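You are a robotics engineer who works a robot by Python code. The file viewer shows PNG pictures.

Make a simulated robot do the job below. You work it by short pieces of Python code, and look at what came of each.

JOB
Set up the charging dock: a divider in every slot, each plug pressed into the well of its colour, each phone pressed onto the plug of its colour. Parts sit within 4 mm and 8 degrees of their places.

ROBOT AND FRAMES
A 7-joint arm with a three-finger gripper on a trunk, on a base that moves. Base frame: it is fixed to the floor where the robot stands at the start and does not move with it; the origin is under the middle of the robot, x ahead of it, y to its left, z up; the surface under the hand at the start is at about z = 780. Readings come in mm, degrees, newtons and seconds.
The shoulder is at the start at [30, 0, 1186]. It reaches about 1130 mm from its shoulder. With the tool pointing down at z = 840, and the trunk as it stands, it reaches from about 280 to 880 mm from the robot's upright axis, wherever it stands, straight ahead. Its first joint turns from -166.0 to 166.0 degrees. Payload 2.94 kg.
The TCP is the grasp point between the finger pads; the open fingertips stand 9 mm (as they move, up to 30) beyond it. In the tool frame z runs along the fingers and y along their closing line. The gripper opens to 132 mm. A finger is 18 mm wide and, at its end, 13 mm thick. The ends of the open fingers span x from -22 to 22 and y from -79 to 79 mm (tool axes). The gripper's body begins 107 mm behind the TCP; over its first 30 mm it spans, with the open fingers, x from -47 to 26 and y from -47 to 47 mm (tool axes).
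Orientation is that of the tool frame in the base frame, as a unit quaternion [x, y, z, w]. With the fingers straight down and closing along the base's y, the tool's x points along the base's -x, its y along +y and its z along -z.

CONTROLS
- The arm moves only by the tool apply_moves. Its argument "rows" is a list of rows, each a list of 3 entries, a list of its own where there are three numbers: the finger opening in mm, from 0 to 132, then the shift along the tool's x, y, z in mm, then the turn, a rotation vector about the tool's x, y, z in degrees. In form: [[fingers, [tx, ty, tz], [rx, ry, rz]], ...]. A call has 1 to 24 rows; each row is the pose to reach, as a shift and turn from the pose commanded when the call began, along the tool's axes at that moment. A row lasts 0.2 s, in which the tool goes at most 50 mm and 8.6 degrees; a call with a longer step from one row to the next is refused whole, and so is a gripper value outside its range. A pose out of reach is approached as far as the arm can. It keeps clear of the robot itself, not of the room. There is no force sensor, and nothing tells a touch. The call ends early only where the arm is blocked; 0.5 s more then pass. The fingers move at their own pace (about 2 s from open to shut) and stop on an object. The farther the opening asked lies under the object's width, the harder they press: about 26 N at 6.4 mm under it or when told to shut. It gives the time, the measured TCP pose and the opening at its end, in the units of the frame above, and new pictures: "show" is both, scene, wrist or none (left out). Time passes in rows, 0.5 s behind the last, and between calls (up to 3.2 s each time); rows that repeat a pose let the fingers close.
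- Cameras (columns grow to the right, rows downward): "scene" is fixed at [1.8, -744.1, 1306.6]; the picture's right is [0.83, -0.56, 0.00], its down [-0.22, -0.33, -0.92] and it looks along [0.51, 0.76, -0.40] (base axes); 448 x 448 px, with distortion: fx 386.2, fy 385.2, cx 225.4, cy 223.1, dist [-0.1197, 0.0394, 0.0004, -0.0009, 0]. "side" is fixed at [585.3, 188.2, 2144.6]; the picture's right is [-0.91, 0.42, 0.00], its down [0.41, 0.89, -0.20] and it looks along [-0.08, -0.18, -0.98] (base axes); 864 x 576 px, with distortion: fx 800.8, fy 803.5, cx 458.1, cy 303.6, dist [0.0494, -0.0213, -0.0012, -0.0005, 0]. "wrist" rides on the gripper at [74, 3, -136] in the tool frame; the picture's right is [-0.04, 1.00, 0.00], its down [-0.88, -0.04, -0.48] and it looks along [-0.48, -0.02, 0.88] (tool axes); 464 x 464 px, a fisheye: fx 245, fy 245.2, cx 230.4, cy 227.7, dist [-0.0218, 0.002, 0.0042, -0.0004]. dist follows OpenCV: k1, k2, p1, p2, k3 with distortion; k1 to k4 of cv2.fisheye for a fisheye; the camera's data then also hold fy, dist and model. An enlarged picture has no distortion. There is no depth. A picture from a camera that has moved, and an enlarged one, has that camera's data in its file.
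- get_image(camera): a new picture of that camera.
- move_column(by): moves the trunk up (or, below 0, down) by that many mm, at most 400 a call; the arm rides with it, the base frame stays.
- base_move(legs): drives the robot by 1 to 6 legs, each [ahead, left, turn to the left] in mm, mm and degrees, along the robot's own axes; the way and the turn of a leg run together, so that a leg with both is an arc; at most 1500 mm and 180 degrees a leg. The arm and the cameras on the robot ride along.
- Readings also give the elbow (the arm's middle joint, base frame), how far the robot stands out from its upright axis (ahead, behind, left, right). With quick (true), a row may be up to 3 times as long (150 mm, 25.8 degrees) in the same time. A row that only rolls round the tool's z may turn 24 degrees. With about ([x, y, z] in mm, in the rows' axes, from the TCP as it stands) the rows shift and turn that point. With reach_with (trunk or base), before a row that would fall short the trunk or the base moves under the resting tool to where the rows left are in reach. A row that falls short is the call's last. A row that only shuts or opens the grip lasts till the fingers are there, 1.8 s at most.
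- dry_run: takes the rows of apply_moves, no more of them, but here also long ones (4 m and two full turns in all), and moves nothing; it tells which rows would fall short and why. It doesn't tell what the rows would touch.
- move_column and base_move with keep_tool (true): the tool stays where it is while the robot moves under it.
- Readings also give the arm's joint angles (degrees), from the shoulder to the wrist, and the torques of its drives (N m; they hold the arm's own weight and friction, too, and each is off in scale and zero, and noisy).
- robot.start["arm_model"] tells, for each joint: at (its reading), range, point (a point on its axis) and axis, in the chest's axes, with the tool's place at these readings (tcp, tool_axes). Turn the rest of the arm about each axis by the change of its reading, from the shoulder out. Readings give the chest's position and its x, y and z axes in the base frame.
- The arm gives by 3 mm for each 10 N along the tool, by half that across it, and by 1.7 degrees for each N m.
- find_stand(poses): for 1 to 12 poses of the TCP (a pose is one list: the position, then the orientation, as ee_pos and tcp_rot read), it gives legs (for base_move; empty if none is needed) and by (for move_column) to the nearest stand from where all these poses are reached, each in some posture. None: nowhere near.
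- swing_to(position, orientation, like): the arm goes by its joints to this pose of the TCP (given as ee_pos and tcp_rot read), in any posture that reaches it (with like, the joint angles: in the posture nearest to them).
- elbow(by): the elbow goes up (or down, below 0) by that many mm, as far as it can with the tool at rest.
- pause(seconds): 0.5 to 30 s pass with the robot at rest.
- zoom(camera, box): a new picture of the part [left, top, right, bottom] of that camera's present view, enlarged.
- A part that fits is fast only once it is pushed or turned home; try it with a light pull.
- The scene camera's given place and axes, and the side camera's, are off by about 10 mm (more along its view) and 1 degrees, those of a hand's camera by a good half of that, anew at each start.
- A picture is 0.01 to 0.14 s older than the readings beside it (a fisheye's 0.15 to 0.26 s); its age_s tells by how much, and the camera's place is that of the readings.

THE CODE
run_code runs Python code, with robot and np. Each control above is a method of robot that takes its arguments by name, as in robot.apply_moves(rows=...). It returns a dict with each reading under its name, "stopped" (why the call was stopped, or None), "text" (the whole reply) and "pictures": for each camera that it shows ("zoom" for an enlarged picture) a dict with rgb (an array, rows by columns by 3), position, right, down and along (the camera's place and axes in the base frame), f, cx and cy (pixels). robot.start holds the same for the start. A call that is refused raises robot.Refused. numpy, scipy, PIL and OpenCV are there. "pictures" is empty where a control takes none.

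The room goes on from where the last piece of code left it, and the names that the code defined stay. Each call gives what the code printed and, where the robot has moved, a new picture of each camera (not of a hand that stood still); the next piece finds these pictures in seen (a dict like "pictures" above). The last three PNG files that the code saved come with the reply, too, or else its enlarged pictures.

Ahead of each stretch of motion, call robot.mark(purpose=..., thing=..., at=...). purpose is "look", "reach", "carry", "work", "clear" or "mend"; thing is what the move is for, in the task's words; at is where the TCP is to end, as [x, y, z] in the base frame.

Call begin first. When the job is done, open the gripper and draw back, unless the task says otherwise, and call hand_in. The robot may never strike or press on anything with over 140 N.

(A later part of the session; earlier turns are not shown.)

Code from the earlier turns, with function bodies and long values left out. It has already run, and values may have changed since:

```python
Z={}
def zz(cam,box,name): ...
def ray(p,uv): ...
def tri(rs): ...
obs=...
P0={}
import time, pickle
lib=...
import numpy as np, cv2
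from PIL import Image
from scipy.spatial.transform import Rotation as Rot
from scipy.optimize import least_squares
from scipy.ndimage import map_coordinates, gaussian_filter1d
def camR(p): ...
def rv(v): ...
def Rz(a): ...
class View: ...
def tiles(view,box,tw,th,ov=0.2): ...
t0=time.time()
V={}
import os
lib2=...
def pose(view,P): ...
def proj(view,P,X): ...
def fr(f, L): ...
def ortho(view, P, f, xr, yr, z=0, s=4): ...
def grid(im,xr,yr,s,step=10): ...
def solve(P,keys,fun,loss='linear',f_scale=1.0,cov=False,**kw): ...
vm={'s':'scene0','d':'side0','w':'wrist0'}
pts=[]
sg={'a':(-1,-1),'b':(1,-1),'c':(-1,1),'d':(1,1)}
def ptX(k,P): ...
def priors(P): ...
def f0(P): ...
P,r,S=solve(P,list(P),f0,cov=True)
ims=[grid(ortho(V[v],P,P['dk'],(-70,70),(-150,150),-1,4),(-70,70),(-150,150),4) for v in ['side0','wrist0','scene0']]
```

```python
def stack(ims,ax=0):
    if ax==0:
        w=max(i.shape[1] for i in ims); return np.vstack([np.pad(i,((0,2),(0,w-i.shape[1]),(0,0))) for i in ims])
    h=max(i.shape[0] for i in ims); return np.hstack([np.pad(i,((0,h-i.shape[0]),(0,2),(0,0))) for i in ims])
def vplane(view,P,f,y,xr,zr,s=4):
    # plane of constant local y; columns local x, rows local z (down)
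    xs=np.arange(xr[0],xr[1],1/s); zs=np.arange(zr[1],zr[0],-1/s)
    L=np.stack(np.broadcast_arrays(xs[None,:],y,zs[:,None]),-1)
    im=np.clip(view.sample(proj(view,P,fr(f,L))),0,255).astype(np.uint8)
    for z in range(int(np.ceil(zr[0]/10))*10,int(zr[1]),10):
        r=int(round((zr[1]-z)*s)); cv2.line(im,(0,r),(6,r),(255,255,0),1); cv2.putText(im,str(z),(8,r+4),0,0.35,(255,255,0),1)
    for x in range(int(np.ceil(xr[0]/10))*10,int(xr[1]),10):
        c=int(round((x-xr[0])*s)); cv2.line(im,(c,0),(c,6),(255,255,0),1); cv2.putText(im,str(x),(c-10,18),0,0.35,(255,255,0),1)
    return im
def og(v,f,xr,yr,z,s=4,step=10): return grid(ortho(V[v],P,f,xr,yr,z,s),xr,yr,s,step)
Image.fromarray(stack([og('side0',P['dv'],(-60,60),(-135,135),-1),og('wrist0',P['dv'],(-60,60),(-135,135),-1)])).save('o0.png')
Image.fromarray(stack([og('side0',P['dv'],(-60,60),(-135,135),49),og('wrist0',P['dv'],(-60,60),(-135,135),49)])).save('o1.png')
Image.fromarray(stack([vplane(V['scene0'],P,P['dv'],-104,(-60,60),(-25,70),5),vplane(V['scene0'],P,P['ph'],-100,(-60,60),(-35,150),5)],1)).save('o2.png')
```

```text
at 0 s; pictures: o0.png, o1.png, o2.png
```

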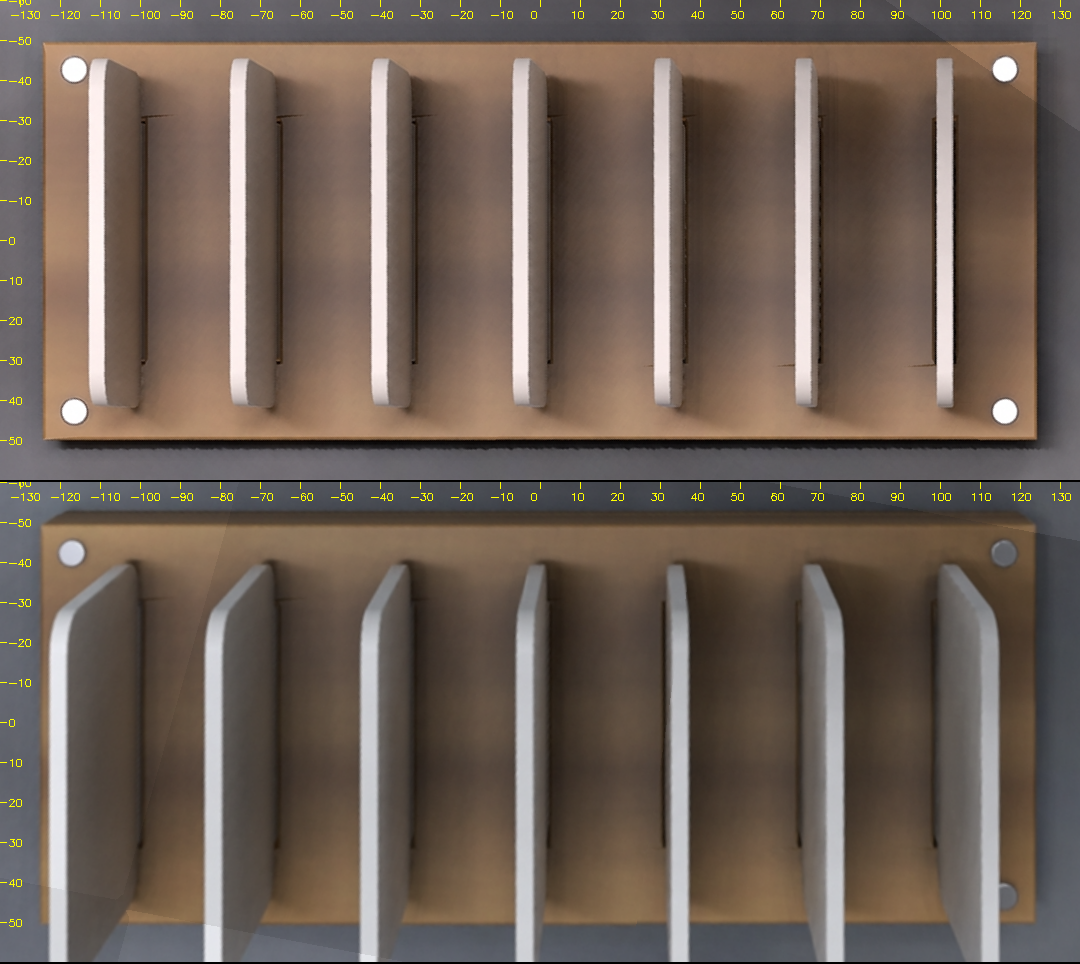

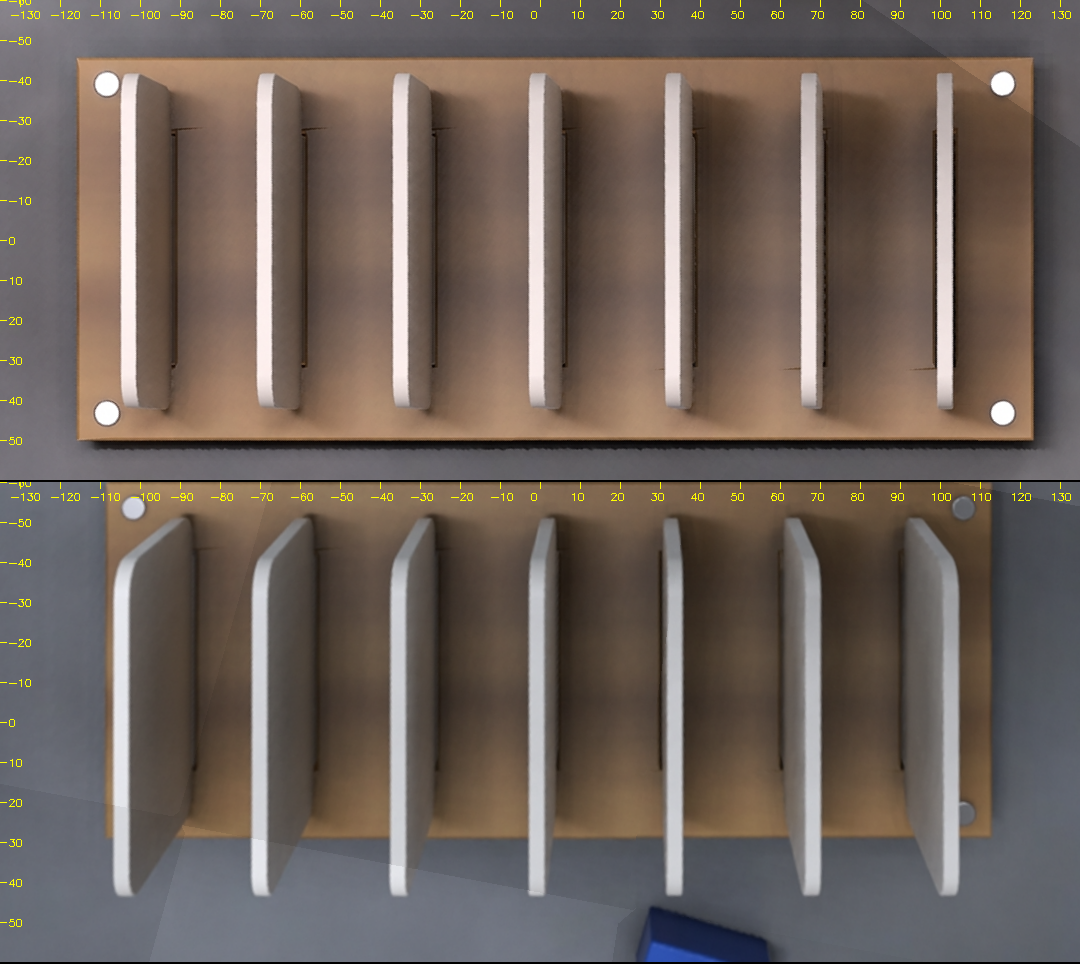

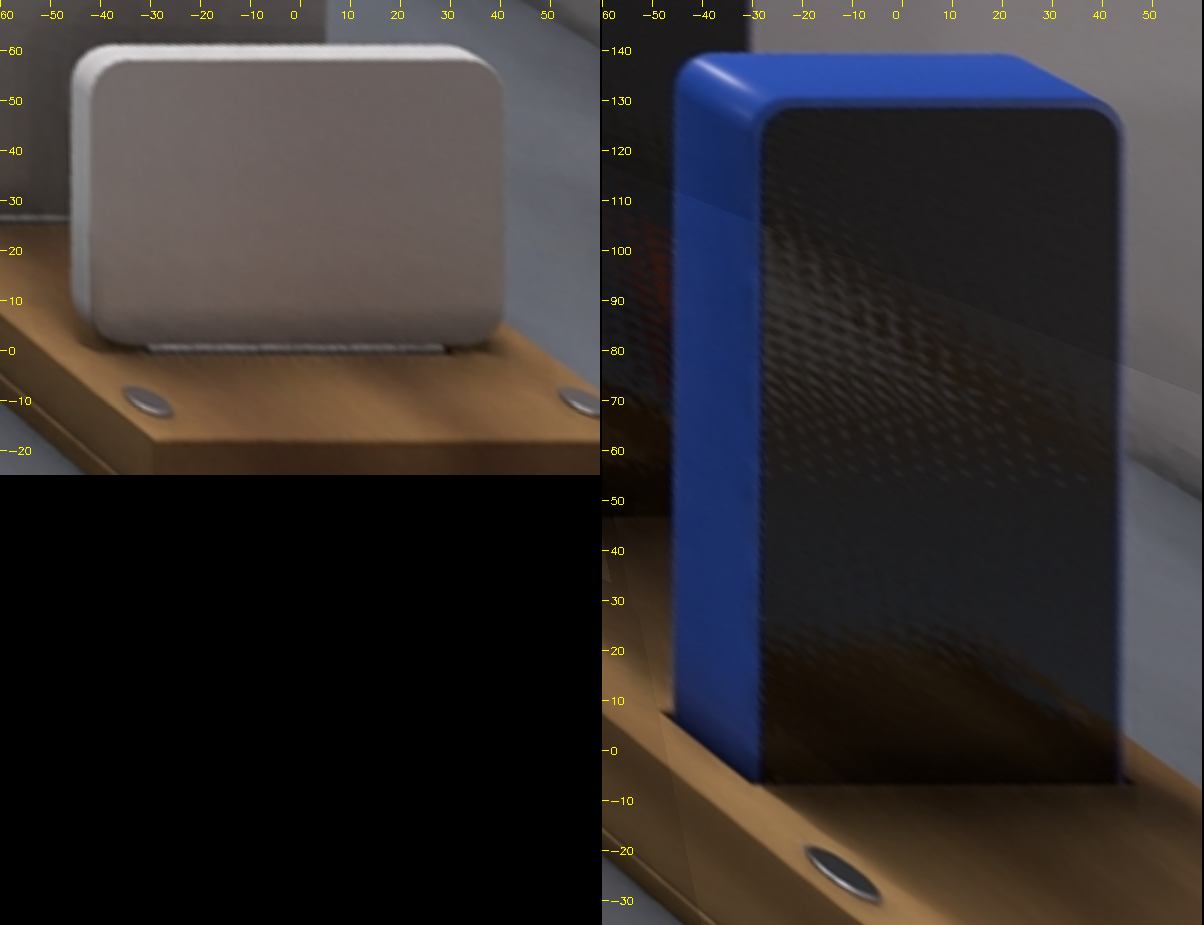

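```python
lib3 = r'''
def rect(E,name,f,cx,cy,hx,hy,z=0):
    C=fr(f,[[cx-hx,cy-hy,z],[cx+hx,cy-hy,z],[cx+hx,cy+hy,z],[cx-hx,cy+hy,z]])
    E[name+'.y-']=(C[0],C[1]);E[name+'.x+']=(C[1],C[2]);E[name+'.y+']=(C[2],C[3]);E[name+'.x-']=(C[3],C[0])
def findedge(view,P,A,B,rng=1.5,trim=0.12,n=24,thr=6,sig=0.8,sign=0):
    R,t=pose(view,P); a=(A-t)@R; b=(B-t)@R
    if a[2]<20 or b[2]<20: return None
    s=np.linspace(trim,1-trim,n); X=a[None]+(b-a)[None]*s[:,None]; N=X[:,:2]/X[:,2:]
    d=N[-1]-N[0]; L=np.linalg.norm(d)
    if L<1e-4: return None
    d/=L; nr=np.array([-d[1],d[0]])
    dist=np.linalg.norm((a+b)/2); zc=(a[2]+b[2])/2
    cr=np.cross(a,b); cr/=np.linalg.norm(cr)
    mm=1/(zc*np.hypot(cr[0],cr[1]))  # normalized units per mm across the ray plane
    pm=(a+b)/2/zc
    fs=[f for im,f,cx,cy in view.tiles if 2<pm[0]*f+cx<im.shape[1]-3 and 2<pm[1]*f+cy<im.shape[0]-3]
    fe=max(fs) if fs else view.raw['f']/(1+pm[0]**2+pm[1]**2)
    px=1/fe; step=px/4
    K=int(max(rng*mm,2.0*px)/step); o=np.arange(-K-8,K+9)*step
    G=N[:,None,None,:]+o[None,None,:,None]*nr+(np.array([-1,0,1])*min(L/n/3,2*px))[None,:,None,None]*d
    I=view.sample(G).mean(1)
    g=gaussian_filter1d(I,sig*4,axis=1,order=1)*4
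    m=np.linalg.norm(g,axis=2)/np.sqrt(3)
    if sign: m=m*(np.sign(g.sum(2))==sign)
    m=m[:,8:-8]; o=o[8:-8]
    k=m.argmax(1); ok=(k>0)&(k<len(o)-1); kk=np.clip(k,1,len(o)-2); r=np.arange(n)
    y0,y1,y2=m[r,kk-1],m[r,kk],m[r,kk+1]; ok&=y1>thr
    off=o[kk]+step*0.5*(y0-y2)/np.where(abs(y0-2*y1+y2)>1e-9,y0-2*y1+y2,1e-9)
    if ok.sum()<max(5,n//3): return None
    u=(N-N[0])@d; ii=np.where(ok)[0]; best=None
    for i in ii:
        for j in ii[ii>i+2]:
            sl=(off[j]-off[i])/(u[j]-u[i]); e=abs(off-off[i]-sl*(u-u[i])); inl=ok&(e<0.5*px)
            if best is None or inl.sum()>best.sum(): best=inl
    if best is None or best.sum()<max(5,n*0.4): return None
    c=np.polyfit(u[best],off[best],1); uu=np.array([u[best].min(),u[best].max()]); oo=np.polyval(c,uu)
    return dict(n=N[0]+uu[:,None]*d+oo[:,None]*nr,off=oo/mm,px=px/mm,frac=best.mean(),g=float(np.median(y1[best])),dist=dist)
def eres(view,P,A,B,n,Rt=None):
    R,t=Rt if Rt is not None else pose(view,P); a=(A-t)@R; b=(B-t)@R; cr=np.cross(a,b); cr/=np.linalg.norm(cr)
    return (n@cr[:2]+cr[2])*(a[2]+b[2])/2   # mm
def render(view,P,X,half,size=600):
    # virtual pinhole picture looking at the point X; half = half width in mm
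    R,t=pose(view,P); c=(np.asarray(X,float)-t)@R; D=np.linalg.norm(c); z=c/D; x=np.cross([0,1,0],z); x/=np.linalg.norm(x); y=np.cross(z,x)
    Q=np.stack([x,y,z],1); f=size/2/half*D; g=(np.arange(size)-(size-1)/2)/f
    d=np.stack(np.broadcast_arrays(g[None,:],g[:,None],1.),-1)@Q.T
    im=np.clip(view.sample(d[...,:2]/np.maximum(d[...,2:],1e-3)),0,255).astype(np.uint8).copy()
    def pw(W):
        q=((np.asarray(W,float)-t)@R)@Q; return q[...,:2]/q[...,2:]*f+(size-1)/2
    def pn(n):
        q=np.c_[n,np.ones(len(n))]@Q; return q[...,:2]/q[...,2:]*f+(size-1)/2
    def inv(uv):
        d=Q@np.array([(uv[0]-(size-1)/2)/f,(uv[1]-(size-1)/2)/f,1]); return d[:2]/d[2]
    return im,pw,pn,inv
def line(im,a,b,col):
    if np.abs(np.r_[a,b]).max()<2e4: cv2.line(im,tuple(int(round(v*16)) for v in a),tuple(int(round(v*16)) for v in b),col,1,cv2.LINE_AA,4)
def dots(im,a,b,col,sp=7):
    if np.abs(np.r_[a,b]).max()>2e4: return
    n=max(2,int(np.linalg.norm(b-a)/sp))
    for s in np.linspace(0,1,n):
        p=a+(b-a)*s; i,j=int(round(p[1])),int(round(p[0]))
        if 0<=i<im.shape[0] and 0<=j<im.shape[1]: im[i,j]=col
'''
open('lib3.py','w').write(lib3); exec(lib3)
COL=['pu','or','gr','pk','bl','ye']  # wells from -y to +y
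P['dk']=np.array([370.75,-95.17,803.8,8.25]); P['dkd']=np.array([62.,145,42,30.4,2.4,18.4,8.4,-50,8,13,0.1])
P['dv']=np.array([545.66,81.08,799.5,8.3]); P['dvd']=np.array([50.,125]); P['ph']=np.array([588.65,-213.99,809.8,8.3]); P['phd']=np.array([50.,125])
P['tab']=np.array([783.]); P['pld']=np.array([18.,8,20])
ang={'pk':-20.6,'gr':-65.7,'bl':79.7,'ye':6.4,'pu':69,'or':-24}
for k in COL: P['p_'+k]=np.r_[P['t_'+k],ang[k]]
def plugedges(E,name,f,d):
    rect(E,name+'t',f,0,0,d[0],d[1],d[2]); rect(E,name+'b',f,0,0,d[0],d[1],0)
    for sx in(-1,1):
        for sy in(-1,1):
            C=fr(f,[[sx*d[0],sy*d[1],0],[sx*d[0],sy*d[1],d[2]]]); E[f'{name}v.{"-+"[sx>0]}{"-+"[sy>0]}']=(C[0],C[1])
def model(P):
    E={}; d=P['dkd']; f=P['dk']
    rect(E,'dko',f,0,0,d[0],d[1])
    for i in range(7): rect(E,f'slot{i}',f,0,(i-3)*d[2],d[3],d[4])
    for i in range(6):
        rect(E,f'well{i}',f,0,(i-2.5)*d[2],d[5],d[6]); rect(E,f'patch{i}',f,d[7],(i-2.5)*d[2],d[8],d[9],d[10])
    rect(E,'dvo',P['dv'],0,0,*P['dvd']); rect(E,'pho',P['ph'],0,0,*P['phd'])
    for k in COL:
        p=P['p_'+k]; plugedges(E,'P'+k,[p[0],p[1],P['tab'][0],p[2]],P['pld'])
    return E
def overlay(v,X,half,size=600,pref=None,E=None,meas=True):
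    im,pw,pn,inv=render(V[v],P,X,half,size); E=E or model(P)
    for k,(a,b) in E.items():
        if pref is None or k.startswith(pref): dots(im,pw(a),pw(b),(255,0,0))
    if meas:
        for (vv,k),m in M.items():
            if vv==v and (pref is None or k.startswith(pref)): q=pn(m['n']); line(im,q[0],q[1],(0,255,255))
    return im
M={}
rows=[]
for v in ['side0','scene0','wrist0']:
    rows.append(stack([overlay(v,np.r_[P['p_'+k][:2],793],32,240,'P'+k) for k in COL],1))
Image.fromarray(stack(rows)).save('o0.png')
```

```text
at 0 s; pictures: o0.png
```

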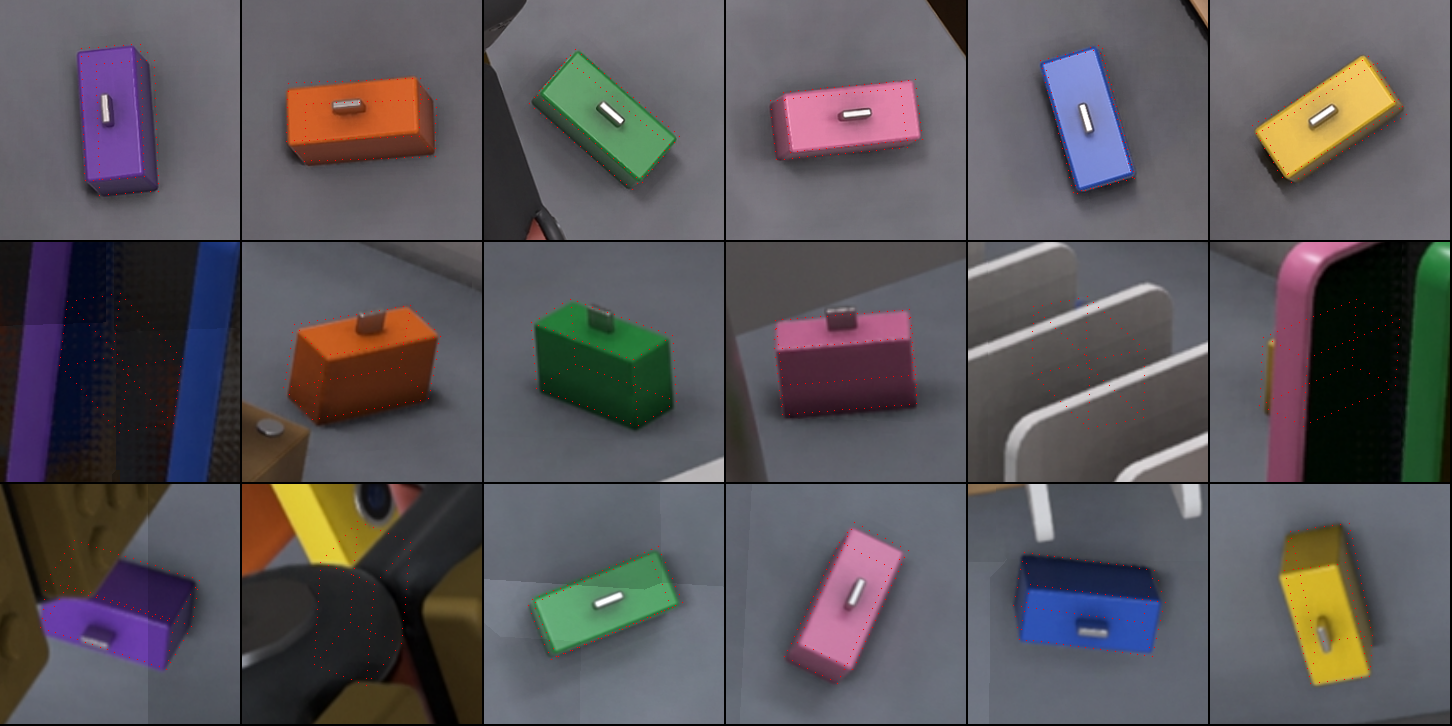

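```python
lib4 = r'''
def _pick(s,n):
    best=np.zeros(len(n)); idx=-np.ones(len(n),int)
    for i,(im,f,cx,cy) in enumerate(s.tiles):
        u=n[:,0]*f+cx; v=n[:,1]*f+cy; H,W=im.shape[:2]
        m=np.minimum(np.minimum(u-2,W-3-u),np.minimum(v-2,H-3-v))
        sc=np.where(m>0,f*(0.25+0.75*np.minimum(m,30)/30+0.02*np.minimum(m,200)/200),0); k=sc>best; best[k]=sc[k]; idx[k]=i
    return idx
def _sample(s,n,ref=None):
    sh=n.shape[:-1]
    if ref is not None: idx=np.broadcast_to(_pick(s,ref).reshape((-1,)+(1,)*(len(sh)-1)),sh).reshape(-1)
    n=n.reshape(-1,2); out=np.zeros((len(n),3),np.float32)
    if ref is None: idx=_pick(s,n)
    for i in np.unique(idx):
        k=idx==i
        if i<0: uv=s.rawpix(np.c_[n[k],np.ones(k.sum())]); im=s.raw['rgb']; u,v=uv[:,0],uv[:,1]
        else: im,f,cx,cy=s.tiles[i]; u=n[k,0]*f+cx; v=n[k,1]*f+cy
        out[k]=np.stack([map_coordinates(im[...,c],[v,u],order=1,output=np.float32,mode='nearest') for c in range(3)],1)
    return out.reshape(sh+(3,))
View.sample=_sample
def findedge(view,P,A,B,rng=1.5,trim=0.12,n=24,thr=4,sig=0.8,sign=0,chroma=False,shift=0.0,minfrac=0.4):
    R,t=pose(view,P); a=(A-t)@R; b=(B-t)@R
    if a[2]<20 or b[2]<20: return None
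    s=np.linspace(trim,1-trim,n); X=a[None]+(b-a)[None]*s[:,None]; N=X[:,:2]/X[:,2:]
    d=N[-1]-N[0]; L=np.linalg.norm(d)
    if L<1e-4: return None
    d/=L; nr=np.array([-d[1],d[0]])
    dist=np.linalg.norm((a+b)/2); zc=(a[2]+b[2])/2
    cr=np.cross(a,b); cr/=np.linalg.norm(cr)
    if cr[:2]@nr<0: nr=-nr
    mm=1/(zc*np.hypot(cr[0],cr[1]))
    N=N+shift*mm*nr
    ti=_pick(view,N); 
    fe=np.median([view.tiles[i][1] if i>=0 else view.raw['f']/(1+q@q) for i,q in zip(ti,N)])
    px=1/fe; step=px/4
    if L<8*px: return None
    K=int(max(rng*mm,2.0*px)/step); o=np.arange(-K-12,K+13)*step
    G=N[:,None,None,:]+o[None,None,:,None]*nr+(np.array([-1,0,1])*min(L/n/3,2*px))[None,:,None,None]*d
    I=view.sample(G,N).mean(1)
    if chroma: I=(I-I.mean(2,keepdims=True))*1.5
    g=gaussian_filter1d(I,sig*4,axis=1,order=1)*4
    m=np.linalg.norm(g,axis=2)/np.sqrt(3)
    if sign:
        if chroma: m=m*(np.sign((g*I).sum(2))==sign)
        else: m=m*(np.sign(g.sum(2))==sign)
    m=m[:,12:-12]; o=o[12:-12]
    k=m.argmax(1); ok=(k>0)&(k<len(o)-1); kk=np.clip(k,1,len(o)-2); r=np.arange(n)
    y0,y1,y2=m[r,kk-1],m[r,kk],m[r,kk+1]; ok&=y1>thr
    off=o[kk]+step*0.5*(y0-y2)/np.where(abs(y0-2*y1+y2)>1e-9,y0-2*y1+y2,1e-9)
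    if ok.sum()<max(5,n*minfrac): return None
    u=(N-N[0])@d; ii=np.where(ok)[0]; best=None
    for i in ii[::2]:
        for j in ii[ii>i+2]:
            sl=(off[j]-off[i])/(u[j]-u[i]); e=abs(off-off[i]-sl*(u-u[i])); inl=ok&(e<0.5*px)
            if best is None or inl.sum()>best.sum(): best=inl
    if best is None or best.sum()<max(5,n*minfrac): return None
    c=np.polyfit(u[best],off[best],1); uu=np.array([u[best].min(),u[best].max()]); oo=np.polyval(c,uu)
    return dict(n=N[0]+uu[:,None]*d+oo[:,None]*nr,off=oo/mm,px=px/mm,frac=best.mean(),g=float(np.median(y1[best])),dist=dist)
def boxedges(R,c,h,r):
    # box centre c, axes R, half sizes h, edge radius r -> inner edges
    h=np.asarray(h,float)-r; out={}
    for ax in range(3):
        j,k=[(1,2),(0,2),(0,1)][ax]
        for sj in(-1,1):
            for sk in(-1,1):
                a=np.zeros(3); a[j]=sj*h[j]; a[k]=sk*h[k]; b=a.copy(); a[ax]=-h[ax]; b[ax]=h[ax]
                out['xyz'[ax]+'-+'[int(sj>0)]+'-+'[int(sk>0)]]=(c+R@a,c+R@b,R[:,j]*sj,R[:,k]*sk)
    return out
def silh(view,P,e):
    # sign of the outward side if the edge is on the outline, else 0
    A,B,n1,n2=e; R,t=pose(view,P); v=t-(A+B)/2; v/=np.linalg.norm(v)
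    if (v@n1>0)==(v@n2>0): return 0
    cr=np.cross(A-t,B-t); return np.sign(cr@(n1+n2))
'''
open('lib4.py','w').write(lib4); exec(lib4)
P['pld']=np.array([18.,8,20]); PR=0.8
def model(P,only=None):
    E={}; d=P['dkd']; f=P['dk']
    rect(E,'dko',f,0,0,d[0],d[1])
    for i in range(7): rect(E,f'slot{i}',f,0,(i-3)*d[2],d[3],d[4])
    for i in range(6):
        rect(E,f'well{i}',f,0,(i-2.5)*d[2],d[5],d[6]); rect(E,f'patch{i}',f,d[7],(i-2.5)*d[2],d[8],d[9],d[10])
    rect(E,'dvo',P['dv'],0,0,*P['dvd']); rect(E,'pho',P['ph'],0,0,*P['phd'])
    for k in COL:
        p=P['p_'+k]; h=P['pld']
        for n,e in boxedges(Rz(p[2]),np.r_[p[:2],P['tab'][0]+h[2]/2],[h[0],h[1],h[2]/2],PR).items(): E['P'+k+'.'+n]=e
    return E
def overlay(v,X,half,size=600,pref=None,E=None,meas=True):
    im,pw,pn,inv=render(V[v],P,X,half,size); E=E or model(P)
    for k,e in E.items():
        if pref is None or k.startswith(pref): dots(im,pw(e[0]),pw(e[1]),(255,0,0))
    if meas:
        for (vv,k),m in M.items():
            if vv==v and (pref is None or k.startswith(pref)): q=pn(m['n']); line(im,q[0],q[1],(0,255,255))
    return im
def measure(v,pref,rng=1.5,skip=(),E=None):
    E=E or model(P); view=V[v]; R,t=pose(view,P); c=0
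    for k,e in E.items():
        if not k.startswith(pref) : continue
        M.pop((v,k),None)
        if k.startswith(skip): continue
        if k[0]=='P':
            s=silh(view,P,e)
            if not s: continue
            m=findedge(view,P,e[0],e[1],rng,chroma=True,shift=s*PR,sign=-s,thr=2.5)
            if m: m['r']=s*PR
        else:
            base=k.split('.')[0]; cen=(E[base+'.x-'][0]+E[base+'.x+'][0])/2
            s=np.sign(np.cross(e[0]-t,e[1]-t)@((e[0]+e[1])/2-cen))
            if k.startswith(('slot','well','patch')): m=findedge(view,P,e[0],e[1],rng,sign=s,trim=0.15)
            elif k.startswith('dko'): m=findedge(view,P,e[0],e[1],rng,sign=-s,n=60,trim=0.03,minfrac=0.3)
            else: m=findedge(view,P,e[0],e[1],rng,n=60,trim=0.03,minfrac=0.3,thr=3)
            if m: m['r']=0; m['s']=s
        if m: M[(v,k)]=m; c+=1
    return c
M={}
print(measure('side0',('dko','slot','well','patch'),1.5,skip=('slot4','slot5','slot6','well3','well4','well5','patch4','patch5','dko.y+')))
print(measure('scene0',('dko','slot','well','patch'),1.5), measure('wrist0',('dko','slot','well','patch'),1.5))
print(measure('side0','P'),measure('scene0',('Por','Pgr','Ppk')),measure('wrist0',('Pgr','Ppk','Pbl','Pye')))
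def resid(P,keys=None):
    E=model(P); Rt={v:pose(V[v],P) for v in {k[0] for k in (keys or M)}}
    ks=keys or list(M)
    A=np.array([E[k[1]][0] for k in ks]);B=np.array([E[k[1]][1] for k in ks])
    R=np.array([Rt[k[0]][0] for k in ks]);t=np.array([Rt[k[0]][1] for k in ks]);n=np.array([M[k]['n'] for k in ks]);r=np.array([M[k]['r'] for k in ks])
    a=np.einsum('ni,nij->nj',A-t,R);b=np.einsum('ni,nij->nj',B-t,R);cr=np.cross(a,b);cr/=np.linalg.norm(cr,axis=1)[:,None]
    e=(np.einsum('nki,ni->nk',n,cr[:,:2])+cr[:,2:])*((a[:,2]+b[:,2])/2)[:,None]-r[:,None]
    sg=np.array([np.hypot(0.3*M[k]['px'],0.12 if k[1][0]=='P' else 0.03) for k in ks])
    return e,sg
pts_s=[p for p in pts if p[0][:2] in('dv','ph') and '_' in p[0]]
def ptX(k,P):
    b,c=k.split('_'); return fr(P[b],[sg_[c][0]*P[b+'_s'][0],sg_[c][1]*P[b+'_s'][1],1.0])
sg_={'a':(-1,-1),'b':(1,-1),'c':(-1,1),'d':(1,1)}
def f1(P):
    e,s=resid(P)
    return np.r_[(e/s[:,None]).ravel(),np.concatenate([(proj(V[v],P,ptX(k,P))-n)*f/0.6 for k,v,n,f in pts_s]),priors(P),(P['dkd'][2]-42)/0.01]
keys=['cam_scene','cam_side','cam_wrist','dk','dkd','dv','ph','dv_s','ph_s','tab','pld']+['p_'+k for k in COL]
t0=time.time();P,r,S=solve(P,keys,f1,loss='soft_l1',cov=True,max_nfev=30);print(time.time()-t0)
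for k in keys: print(k,P[k],S[k])
e,s=resid(P)
for v in V:
    k=[i for i,kk in enumerate(M) if kk[0]==v]; print(v,len(k),np.median(abs(e[k])),np.percentile(abs(e[k]),90))
```

```text
45
66 70
31 16 22
5.380057334899902
cam_scene [ -7.79  -3.41 -24.91   0.36  -0.46  -0.39] [5.47 4.47 4.5  0.03 0.25 0.11]
cam_side [0.79 5.04 1.18 0.09 0.01 0.03] [3.71 4.   5.01 0.07 0.09 0.26]
cam_wrist [-1.42  0.56  6.34 -0.42  0.03 -0.08] [3.19 2.72 5.81 0.04 0.13 0.24]
dk [368.05 -97.13 802.04   8.25] [3.75 3.19 5.29 0.27]
dkd [ 62.02 145.05  42.    30.47   2.43  18.43   8.43 -49.99   8.04  13.06   0.11] [0.04 0.06 0.01 0.03 0.02 0.02 0.02 0.03 0.02 0.02 0.04]
dv [544.34  80.17 796.5    8.26] [3.67 3.27 5.31 0.28]
ph [ 587.42 -216.76  807.17    8.31] [3.91 3.32 5.31 0.28]
dv_s [ 42.94 117.02] [0.14 0.15]
ph_s [ 42.97 116.95] [0.18 0.18]
tab [778.1] [5.3]
pld [17.85  7.84 21.7 ] [0.03 0.03 0.13]
p_pu [ 717.   -180.74   71.28] [3.86 3.52 0.4 ]
p_or [ 715.59 -307.81  -20.67] [4.08 3.53 0.39]
p_gr [359.75 128.2  -67.5 ] [3.69 3.2  0.39]
p_pk [279.97 168.53 -20.16] [3.71 3.25 0.36]
p_bl [627.5  136.18  82.05] [3.69 3.37 0.41]
p_ye [693.87  35.54  10.27] [3.68 3.48 0.37]
scene0 82 0.05387918108646943 0.1499468890139266
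side0 76 0.03594307615064922 0.11935960369847214
wrist0 92 0.04329556233940215 0.11750512271410316
at 0 s; pictures: none, as the robot has not moved
```

```python
RC=np.array([[-0.04,1.00,0.00],[-0.88,-0.04,-0.48],[-0.48,-0.02,0.88]]).T
def quatR(q): return Rot.from_quat(q).as_matrix()
st=robot.start
R0=quatR(st['tcp_rot']); t0_=np.array(st['ee_pos'])
w=V['wrist0']; print(R0.T@(w.t0-t0_)); print(np.round(R0.T@w.R0,4))
tiles(V['side0'],[470,320,570,420],144,96)
def T2W(R,t,L): return np.asarray(L,float)@R.T+t
ims=[]
for v,X,h in [('wrist0',[0,70,-10],45),('wrist0',[0,-70,-10],45),('scene0',[0,70,-25],45),('scene0',[0,-70,-25],45)]:
    im,pw,pn,inv=render(V[v],P,T2W(R0,t0_,X),h,620)
    s=np.sign(X[1])
    for x0,x1 in ([(-22,-4),(4,22)] if s>0 else [(-9,9)]):
        for n,e in boxedges(R0,T2W(R0,t0_,[(x0+x1)/2,s*72.5,9-12]),[9,6.5,12],0).items(): dots(im,pw(e[0]),pw(e[1]),(255,0,0),3)
    ims.append(im)
Image.fromarray(stack(ims[:2],1)).save('o0.png');Image.fromarray(stack(ims[2:],1)).save('o1.png')
```

```text
[  75.47    2.   -135.25]
[[-0.04 -0.88 -0.48]
 [ 1.   -0.04 -0.02]
 [ 0.   -0.48  0.88]]
at 0 s; pictures: o0.png, o1.png
```

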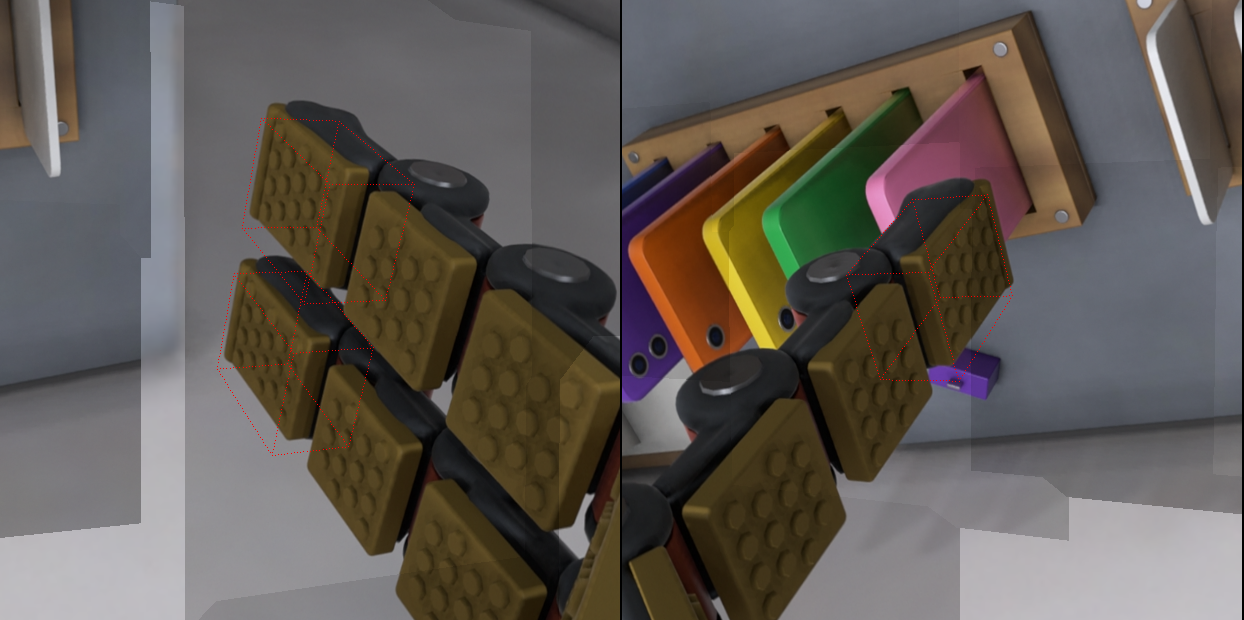

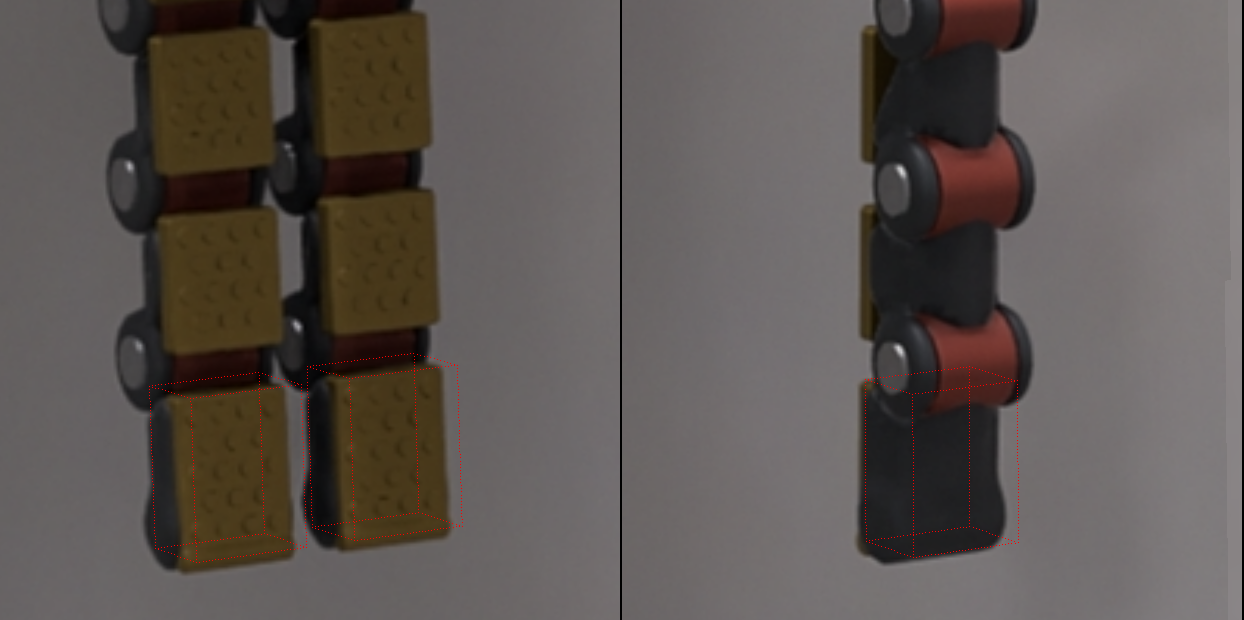

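```python
def gplane(view,P,R,t,ax,val,ur,vr,s=6,step=10):
    # plane of constant local axis ax; columns = first other axis, rows = second other axis (increasing downward)
    j,k=[(1,2),(0,2),(0,1)][ax]; us=np.arange(ur[0],ur[1],1/s); vs=np.arange(vr[0],vr[1],1/s)
    L=np.zeros((len(vs),len(us),3)); L[...,ax]=val; L[...,j]=us[None,:]; L[...,k]=vs[:,None]
    im=np.clip(view.sample(proj(view,P,L@R.T+t)),0,255).astype(np.uint8).copy()
    return im
def gp(v,R,t,ax,val,ur,vr,s=6,step=10,gain=1.0,gl=False):
    im=np.clip(gplane(V[v],P,R,t,ax,val,ur,vr,s)*gain,0,255).astype(np.uint8)
    if gl:
        for x in range(int(np.ceil(vr[0]/step))*step,int(vr[1]),step): im[int(round((x-vr[0])*s)),::4]=(255,0,0)
        for y in range(int(np.ceil(ur[0]/step))*step,int(ur[1]),step): im[::4,int(round((y-ur[0])*s))]=(255,0,0)
    return grid(im,vr,ur,s,step)
ims=[gp('wrist0',R0,t0_,1,66,(-35,35),(-80,20),7,gain=1.6,gl=True),gp('scene0',R0,t0_,1,66,(-35,35),(-80,20),7,gain=1.6,gl=True),gp('wrist0',R0,t0_,1,-66,(-25,25),(-80,20),7,gain=1.6,gl=True)]
Image.fromarray(stack(ims,1)).save('o0.png')
```

```text
at 0 s; pictures: o0.png
```

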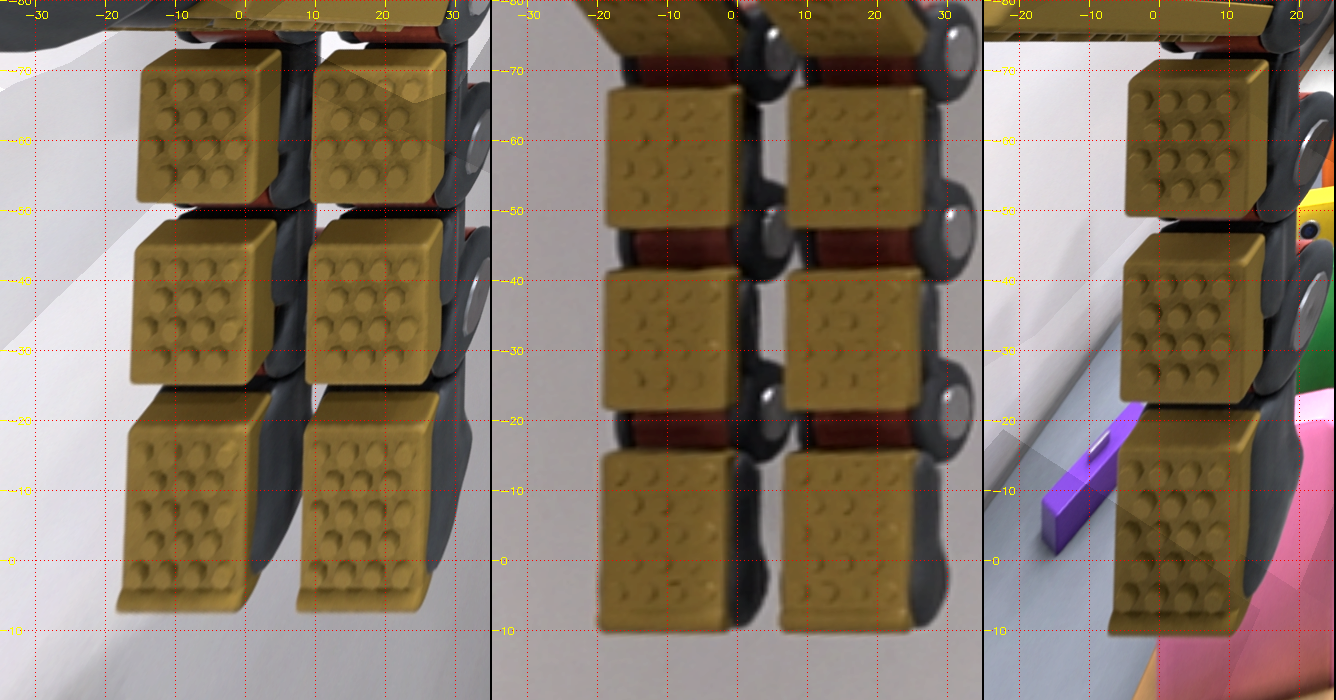

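```python
fpts=[]
def addf(v,yv,u0,coloff,px,lab):
    L=np.array([(px[0]-coloff)/7+u0,yv,px[1]/7-80]); fpts.append((v,proj(V[v],P,T2W(R0,t0_,L)),lab))
# label: (finger centre x, side sign, edge sign, level)
for px,lab in [((117,611),(-13,1,-1,0)),((243,611),(-13,1,1,0)),((297,611),(13,1,-1,0)),((421,611),(13,1,1,0)),
               ((131,384),(-13,1,-1,1)),((306,384),(13,1,-1,1)),((137,202),(-13,1,-1,2)),((311,202),(13,1,-1,2))]: addf('wrist0',66,-35,0,px,lab)
for px,lab in [((1108,636),(0,-1,-1,0)),((1235,636),(0,-1,1,0)),((1120,402),(0,-1,-1,1)),((1125,216),(0,-1,-1,2))]: addf('wrist0',-66,-25,984,px,lab)
for px,lab in [((599,632),(-13,1,-1,0)),((781,632),(13,1,-1,0)),((604,409),(-13,1,-1,1)),((785,409),(13,1,-1,1)),((606,227),(-13,1,-1,2)),((788,227),(13,1,-1,2))]: addf('scene0',66,-35,492,px,lab)
P['fg']=np.array([9.,-23,-49,66,66.7,9])
def fX(lab,P):
    g=P['fg']; return np.array([lab[0]+lab[2]*g[5],lab[1]*(g[3] if lab[3]==0 else g[4]),g[lab[3]]])
def f2(P):
    rr=[(proj(V[v],P,T2W(R0,t0_,fX(lab,P)))-n)*(160/0.25 if v[0]=='w' else 930/0.35) for v,n,lab in fpts]
    return np.r_[f1(P),np.concatenate(rr),(P['fg']-[9,-23,-49,66,66.5,9])/[0.3,2,2,0.5,0.7,0.3]]
P,r,S=solve(P,keys+['fg'],f2,loss='soft_l1',cov=True,max_nfev=30)
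for k in keys+['fg']: print(k,P[k],S[k])
print(r.fun[-6-2*len(fpts):])
Rw,tw=pose(V['wrist0'],P); print(R0.T@(tw-t0_))
```

```text
cam_scene [ -5.01  -4.68 -25.01   0.37  -0.52  -0.41] [1.26 0.66 0.44 0.03 0.07 0.03]
cam_side [-1.53  5.04 -0.18  0.09  0.02 -0.03] [1.73 1.55 0.66 0.07 0.07 0.07]
cam_wrist [-2.3   3.21  6.13 -0.37  0.07 -0.11] [0.17 0.2  0.46 0.03 0.04 0.06]
dk [369.98 -97.95 803.37   8.3 ] [0.35 0.21 0.45 0.07]
dkd [ 62.03 145.04  42.    30.48   2.43  18.43   8.43 -50.     8.04  13.06   0.11] [0.04 0.06 0.01 0.02 0.02 0.02 0.02 0.03 0.02 0.02 0.04]
dv [546.12  79.53 797.85   8.31] [0.28 0.25 0.57 0.09]
ph [ 589.47 -217.34  808.47    8.36] [0.51 0.29 0.59 0.11]
dv_s [ 42.94 117.02] [0.14 0.15]
ph_s [ 42.97 116.93] [0.18 0.18]
tab [779.43] [0.47]
pld [17.85  7.85 21.7 ] [0.03 0.03 0.13]
p_pu [ 719.   -181.21   71.34] [0.47 0.36 0.3 ]
p_or [ 717.71 -308.26  -20.62] [0.6  0.37 0.29]
p_gr [361.48 127.4  -67.45] [0.24 0.24 0.29]
p_pk [281.65 167.66 -20.12] [0.26 0.31 0.26]
p_bl [629.22 135.6   82.08] [0.27 0.28 0.31]
p_ye [695.63  35.03  10.33] [0.32 0.32 0.26]
fg [  8.98 -22.04 -48.54  66.59  68.28   9.03] [0.3  0.42 0.41 0.2  0.25 0.1 ]
[ 0.01 -0.98 -0.18  0.12 -0.14 -0.07 -0.15  0.13  1.58 -0.36  1.71 -0.17 -1.18  0.41 -1.52  1.04 -0.   -0.27  0.09 -0.28 -1.22 -0.14  1.43  0.57
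 -0.15 -0.63 -0.11 -0.67 -0.62  0.89 -0.8   0.89  0.01 -0.28  0.17 -0.32 -0.06  0.48  0.23  1.18  2.55  0.11]
[  69.84   -0.56 -131.4 ]
at 0 s; pictures: none, as the robot has not moved
```

```python
lib5 = r'''
from scipy.spatial.transform import Slerp
RD=np.diag([-1.,1,-1])
def Rt_(yaw): return Rz(yaw)@RD
def logR(R): return np.degrees(Rot.from_matrix(R).as_rotvec())
def yawtilt(R):
    Q=R@RD.T; y=np.degrees(np.arctan2(Q[1,0]-Q[0,1],Q[0,0]+Q[1,1])); e=logR(Rz(y).T@Q); return np.array([y,e[0],e[1]])
def plan(start,wps,acc=450.,wmax=40.):
    # start: (pos,R,width); wps: dicts p,R,w,v (speed of the leg that ends there),b (blend radius at it)
    ps=[np.array(start[0],float)]+[np.array(w['p'],float) for w in wps]
    Rs=[start[1]]; ws=[start[2]]
    for w in wps: Rs.append(w.get('R',Rs[-1])); ws.append(w.get('w',ws[-1]))
    n=len(wps); sl=Slerp(np.arange(n+1),Rot.from_matrix(np.array(Rs)))
    Ls=[max(np.linalg.norm(ps[i+1]-ps[i]),1e-6) for i in range(n)]
    U=[];X=[]
    def lin(u): i=min(int(u),n-1); return ps[i]+(ps[i+1]-ps[i])*(u-i)
    bl=[(0,0)]
    for i in range(1,n):
        b=wps[i-1].get('b',30); bl.append((min(b/Ls[i-1],1.0 if i==1 else 0.5),min(b/Ls[i],1.0 if i==n-1 else 0.5)))
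    bl.append((0,0))
    for i in range(n):
        for u in np.linspace(i+bl[i][1],i+1-bl[i+1][0],60): U.append(u);X.append(lin(u))
        if i<n-1:
            u0,u2=i+1-bl[i+1][0],i+1+bl[i+1][1]; A,B,C=lin(u0),ps[i+1],lin(u2)
            for s in np.linspace(0,1,40)[1:-1]:
                U.append((1-s)**2*u0+2*s*(1-s)*(i+1)+s*s*u2); X.append((1-s)**2*A+2*s*(1-s)*B+s*s*C)
    U=np.clip(np.array(U),0,n);X=np.array(X); RR=sl(U)
    dp=np.linalg.norm(np.diff(X,axis=0),axis=1); da=np.degrees((RR[:-1].inv()*RR[1:]).magnitude())
    ds=np.maximum(dp,da*235/wmax)+1e-9
    vl=np.array([wps[min(int(u),n-1)].get('v',235.) for u in (U[1:]+U[:-1])/2]); 
    vl=np.minimum(235,vl*ds/np.maximum(dp,1e-9))
    v=np.r_[0,np.minimum(vl[1:],vl[:-1]),0]
    for i in range(1,len(v)): v[i]=min(v[i],np.sqrt(v[i-1]**2+2*acc*ds[i-1]))
    for i in range(len(v)-2,-1,-1): v[i]=min(v[i],np.sqrt(v[i+1]**2+2*acc*ds[i]))
    T=np.r_[0,np.cumsum(2*ds/np.maximum(v[1:]+v[:-1],1e-3))]
    N=max(1,int(np.ceil(T[-1]/0.2))); ts=np.arange(1,N+1)*T[-1]/N
    us=np.clip(np.interp(ts,T,U),0,n); out=[]
    for t,u in zip(ts,us):
        out.append((np.array([np.interp(t,T,X[:,k]) for k in range(3)]),sl(u).as_matrix(),float(np.interp(u,np.arange(n+1),ws))))
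    return out
def torows(C,path):
    return [[round(w,2),[round(float(a),3) for a in C['R'].T@(p-C['p'])],[round(float(a),4) for a in logR(C['R'].T@R)]] for p,R,w in path]
'''
open('lib5.py','w').write(lib5); exec(lib5)
C={'p':t0_.copy(),'R':Rt_(0),'w':132.}
def dry(poses):
    r=robot.dry_run(rows=torows(C,[(np.array(p,float),R,30.) for p,R in poses])); print(r['text'])
TZ=P['tab'][0]
def well(k,z=0): return fr(P['dk'],[0,(COL.index(k)-2.5)*42,z])
def slot(i,z=0): return fr(P['dk'],[0,(i-3)*42,z])
for k in ['gr','pk','bl','ye','pu','or']:
    p=P['p_'+k]; print(k); dry([(np.r_[p[:2],870],Rt_(p[2])),(np.r_[p[:2],823],Rt_(p[2])),(well(k,70),Rt_(8.3)),(well(k,30),Rt_(8.3))])
print('high'); dry([(well('ye',260),Rt_(8.3)),(well('pu',260),Rt_(8.3)),(slot(6,70),Rt_(8.3))])
```

```text
gr
every row is in reach
pk
every row is in reach
bl
every row is in reach
ye
every row is in reach
pu
every row is in reach
or
every row is in reach
high
every row is in reach
at 0 s; pictures: scene, wrist, side
```

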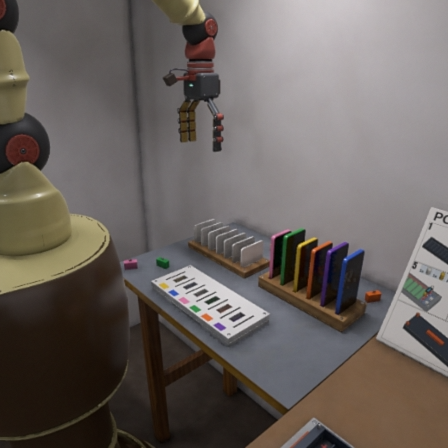

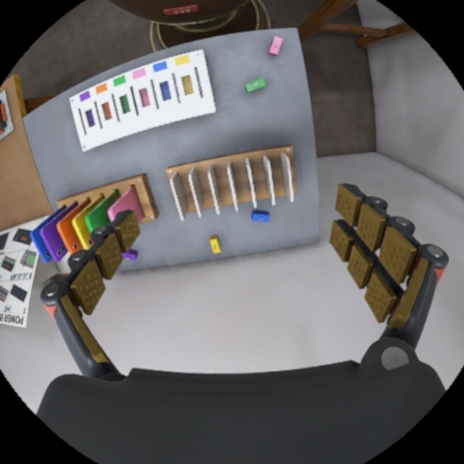

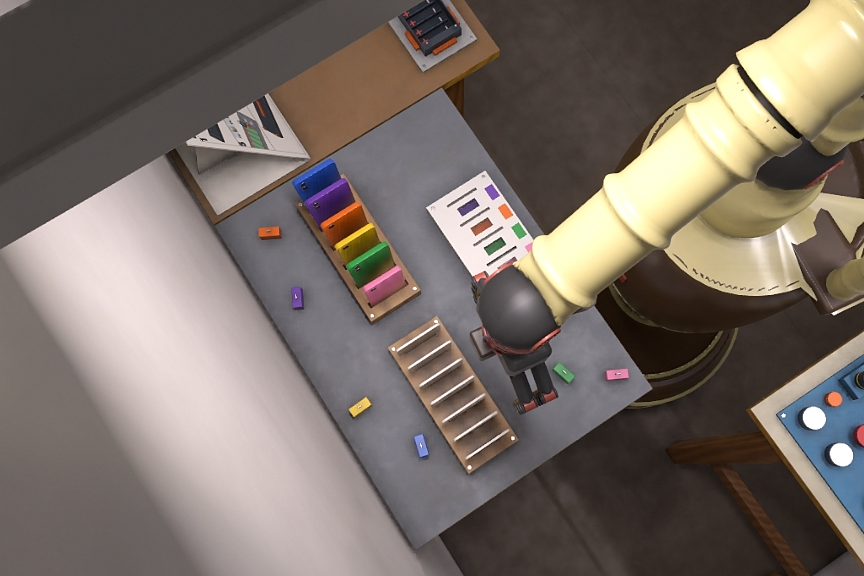

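```python
LOG=[]
def send(path,show='wrist'):
    r=None
    for i in range(0,len(path),24):
        part=path[i:i+24]; r=robot.apply_moves(rows=torows(C,part),**({'show':show} if show and i+24>=len(path) else {}))
        C['p'],C['R'],C['w']=part[-1][0].copy(),part[-1][1].copy(),part[-1][2]
        LOG.append(dict(cp=C['p'].copy(),cR=C['R'].copy(),cw=C['w'],r={k:v for k,v in r.items() if k!='pictures'}))
        if r['stopped']: print('STOPPED',r['stopped'],r['text']); break
    return r
def rep(r):
    R=quatR(r['tcp_rot']); print('t',r['time'],'pos',r['ee_pos'],'d',np.array(r['ee_pos'])-C['p'],'ypr',yawtilt(R),'cmd',yawtilt(C['R']),'w',r['width'],'q',r['joint angles'],'tq',r['joint torques'],'chest',r['chest position'])
def go(wps,show='wrist',hold=0,**kw):
    path=plan((C['p'],C['R'],C['w']),wps,**kw); path+= [path[-1]]*hold
    r=send(path,show); print(len(path),'rows',end=' '); rep(r); return r
p=P['p_gr']
robot.mark(purpose='reach',thing='green plug',at=[p[0],p[1],824.])
r=go([dict(p=[p[0],p[1],905],R=Rt_(p[2]),w=30,b=60),dict(p=[p[0],p[1],852])])
print(r['text'])
w=r['pictures']['wrist']; R=quatR(r['tcp_rot']); print(R.T@(w['position']-r['ee_pos']), w['age_s'])
```

```text
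13 rows t 3.9 pos [361.6, 126.0, 853.5] d [ 0.12 -1.4   1.5 ] ypr [-67.41  -0.19  -0.13] cmd [-67.45   0.     0.  ] w 30.5 q [-20.8, 8.0, 41.7, 118.9, -0.2, 11.3, 88.4] tq [0.24, -16.26, -24.54, -5.36, -0.01, -0.15, 0.09] chest [4.5, 2.3, 1184.0]
time: 3.9
ee_pos: [361.6, 126.0, 853.5]
tcp_rot: [0.555, 0.832, -0.002, 0.0]
width: 30.5
joint angles: [-20.8, 8.0, 41.7, 118.9, -0.2, 11.3, 88.4]
joint torques: [0.24, -16.26, -24.54, -5.36, -0.01, -0.15, 0.09]
elbow: [241.9, 80.3, 1519.9]
joints allow a turn about the tool's z of: [80.0, -260.0]
trunk travel left (down, up): [-250.0, 290.0]
robot x, y, heading: [1.0, -1.4, -0.2]
stands out: [420.0, 270.0, 277.0, 270.0]
chest position: [4.5, 2.3, 1184.0]
chest axes: [[1.0, 0.0, -0.0033], [0.0, 1.0, -0.0019], [0.0033, 0.0019, 1.0]]
[  74.35    1.04 -135.17] 0.196
at 4 s; pictures: scene, wrist, side
```

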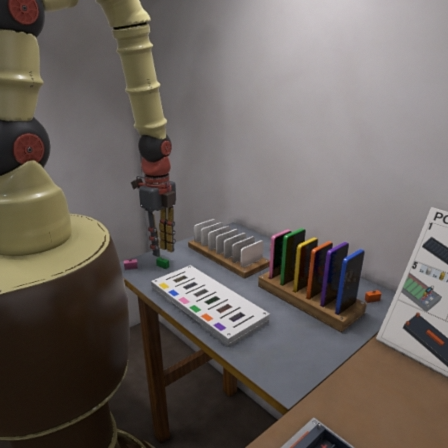

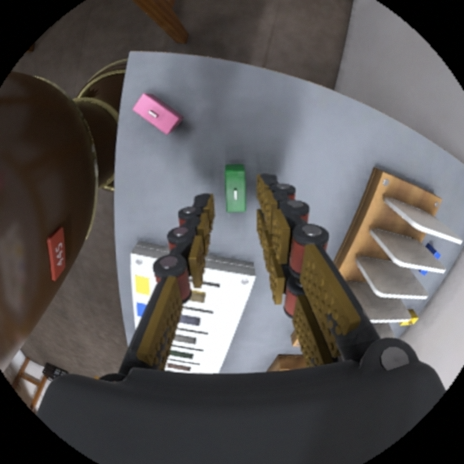

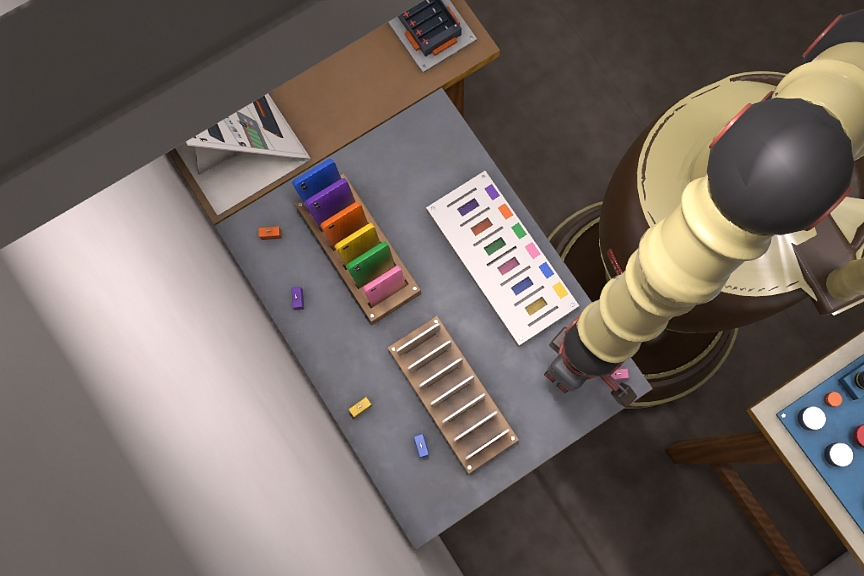

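```python
NV={'wrist':0,'scene':0,'side':0}
def newview(cam,pic=None,boxes=(),pts=(),tw=None):
    if pic is None: pic=robot.get_image(camera=cam)['pictures'][cam]
    NV[cam]+=1; name=f'{cam}{NV[cam]}'; v=View(cam,pic,name); V[name]=v; v.C={k:np.copy(x) for k,x in C.items()}; v.log=LOG[-1]['r']
    W,H={'wrist':(77,77),'scene':(75,75),'side':(144,96)}[cam]
    if tw: W,H=tw,tw
    for b in boxes: tiles(v,b,W,H)
    for X in pts: cover(v,X,W,H)
    return name
def cover(v,X,W=77,H=77,m=6):
    R,t=pose(v,P); uv=v.rawpix((np.atleast_2d(X)-t)@R); tiles(v,[uv[:,0].min()-m,uv[:,1].min()-m,uv[:,0].max()+m,uv[:,1].max()+m],W,H)
w1=newview('wrist',None,boxes=[[180,150,310,290],[120,235,265,375]],pts=[[np.r_[P['p_pk'][:2],790]]])
s1=newview('scene',None,boxes=[[125,200,200,275],[125,150,200,225]])
d1=newview('side',None,boxes=[[420,165,590,350]])
print(V[w1].t0,r['pictures']['wrist']['position'],V[w1].tiles and len(V[w1].tiles))
Image.fromarray(overlay(w1,T2W(C['R'],C['p'],[0,0,45]),50,800,('Pgr','dko','slot'))).save('o0.png')
Image.fromarray(overlay(s1,T2W(C['R'],C['p'],[0,0,-10]),90,800,('Pgr','dko','slot'))).save('o1.png')
```

```text
[334.3 195.5 988.5] [334.3 195.5 988.5] 16
at 4 s; pictures: o0.png, o1.png
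```

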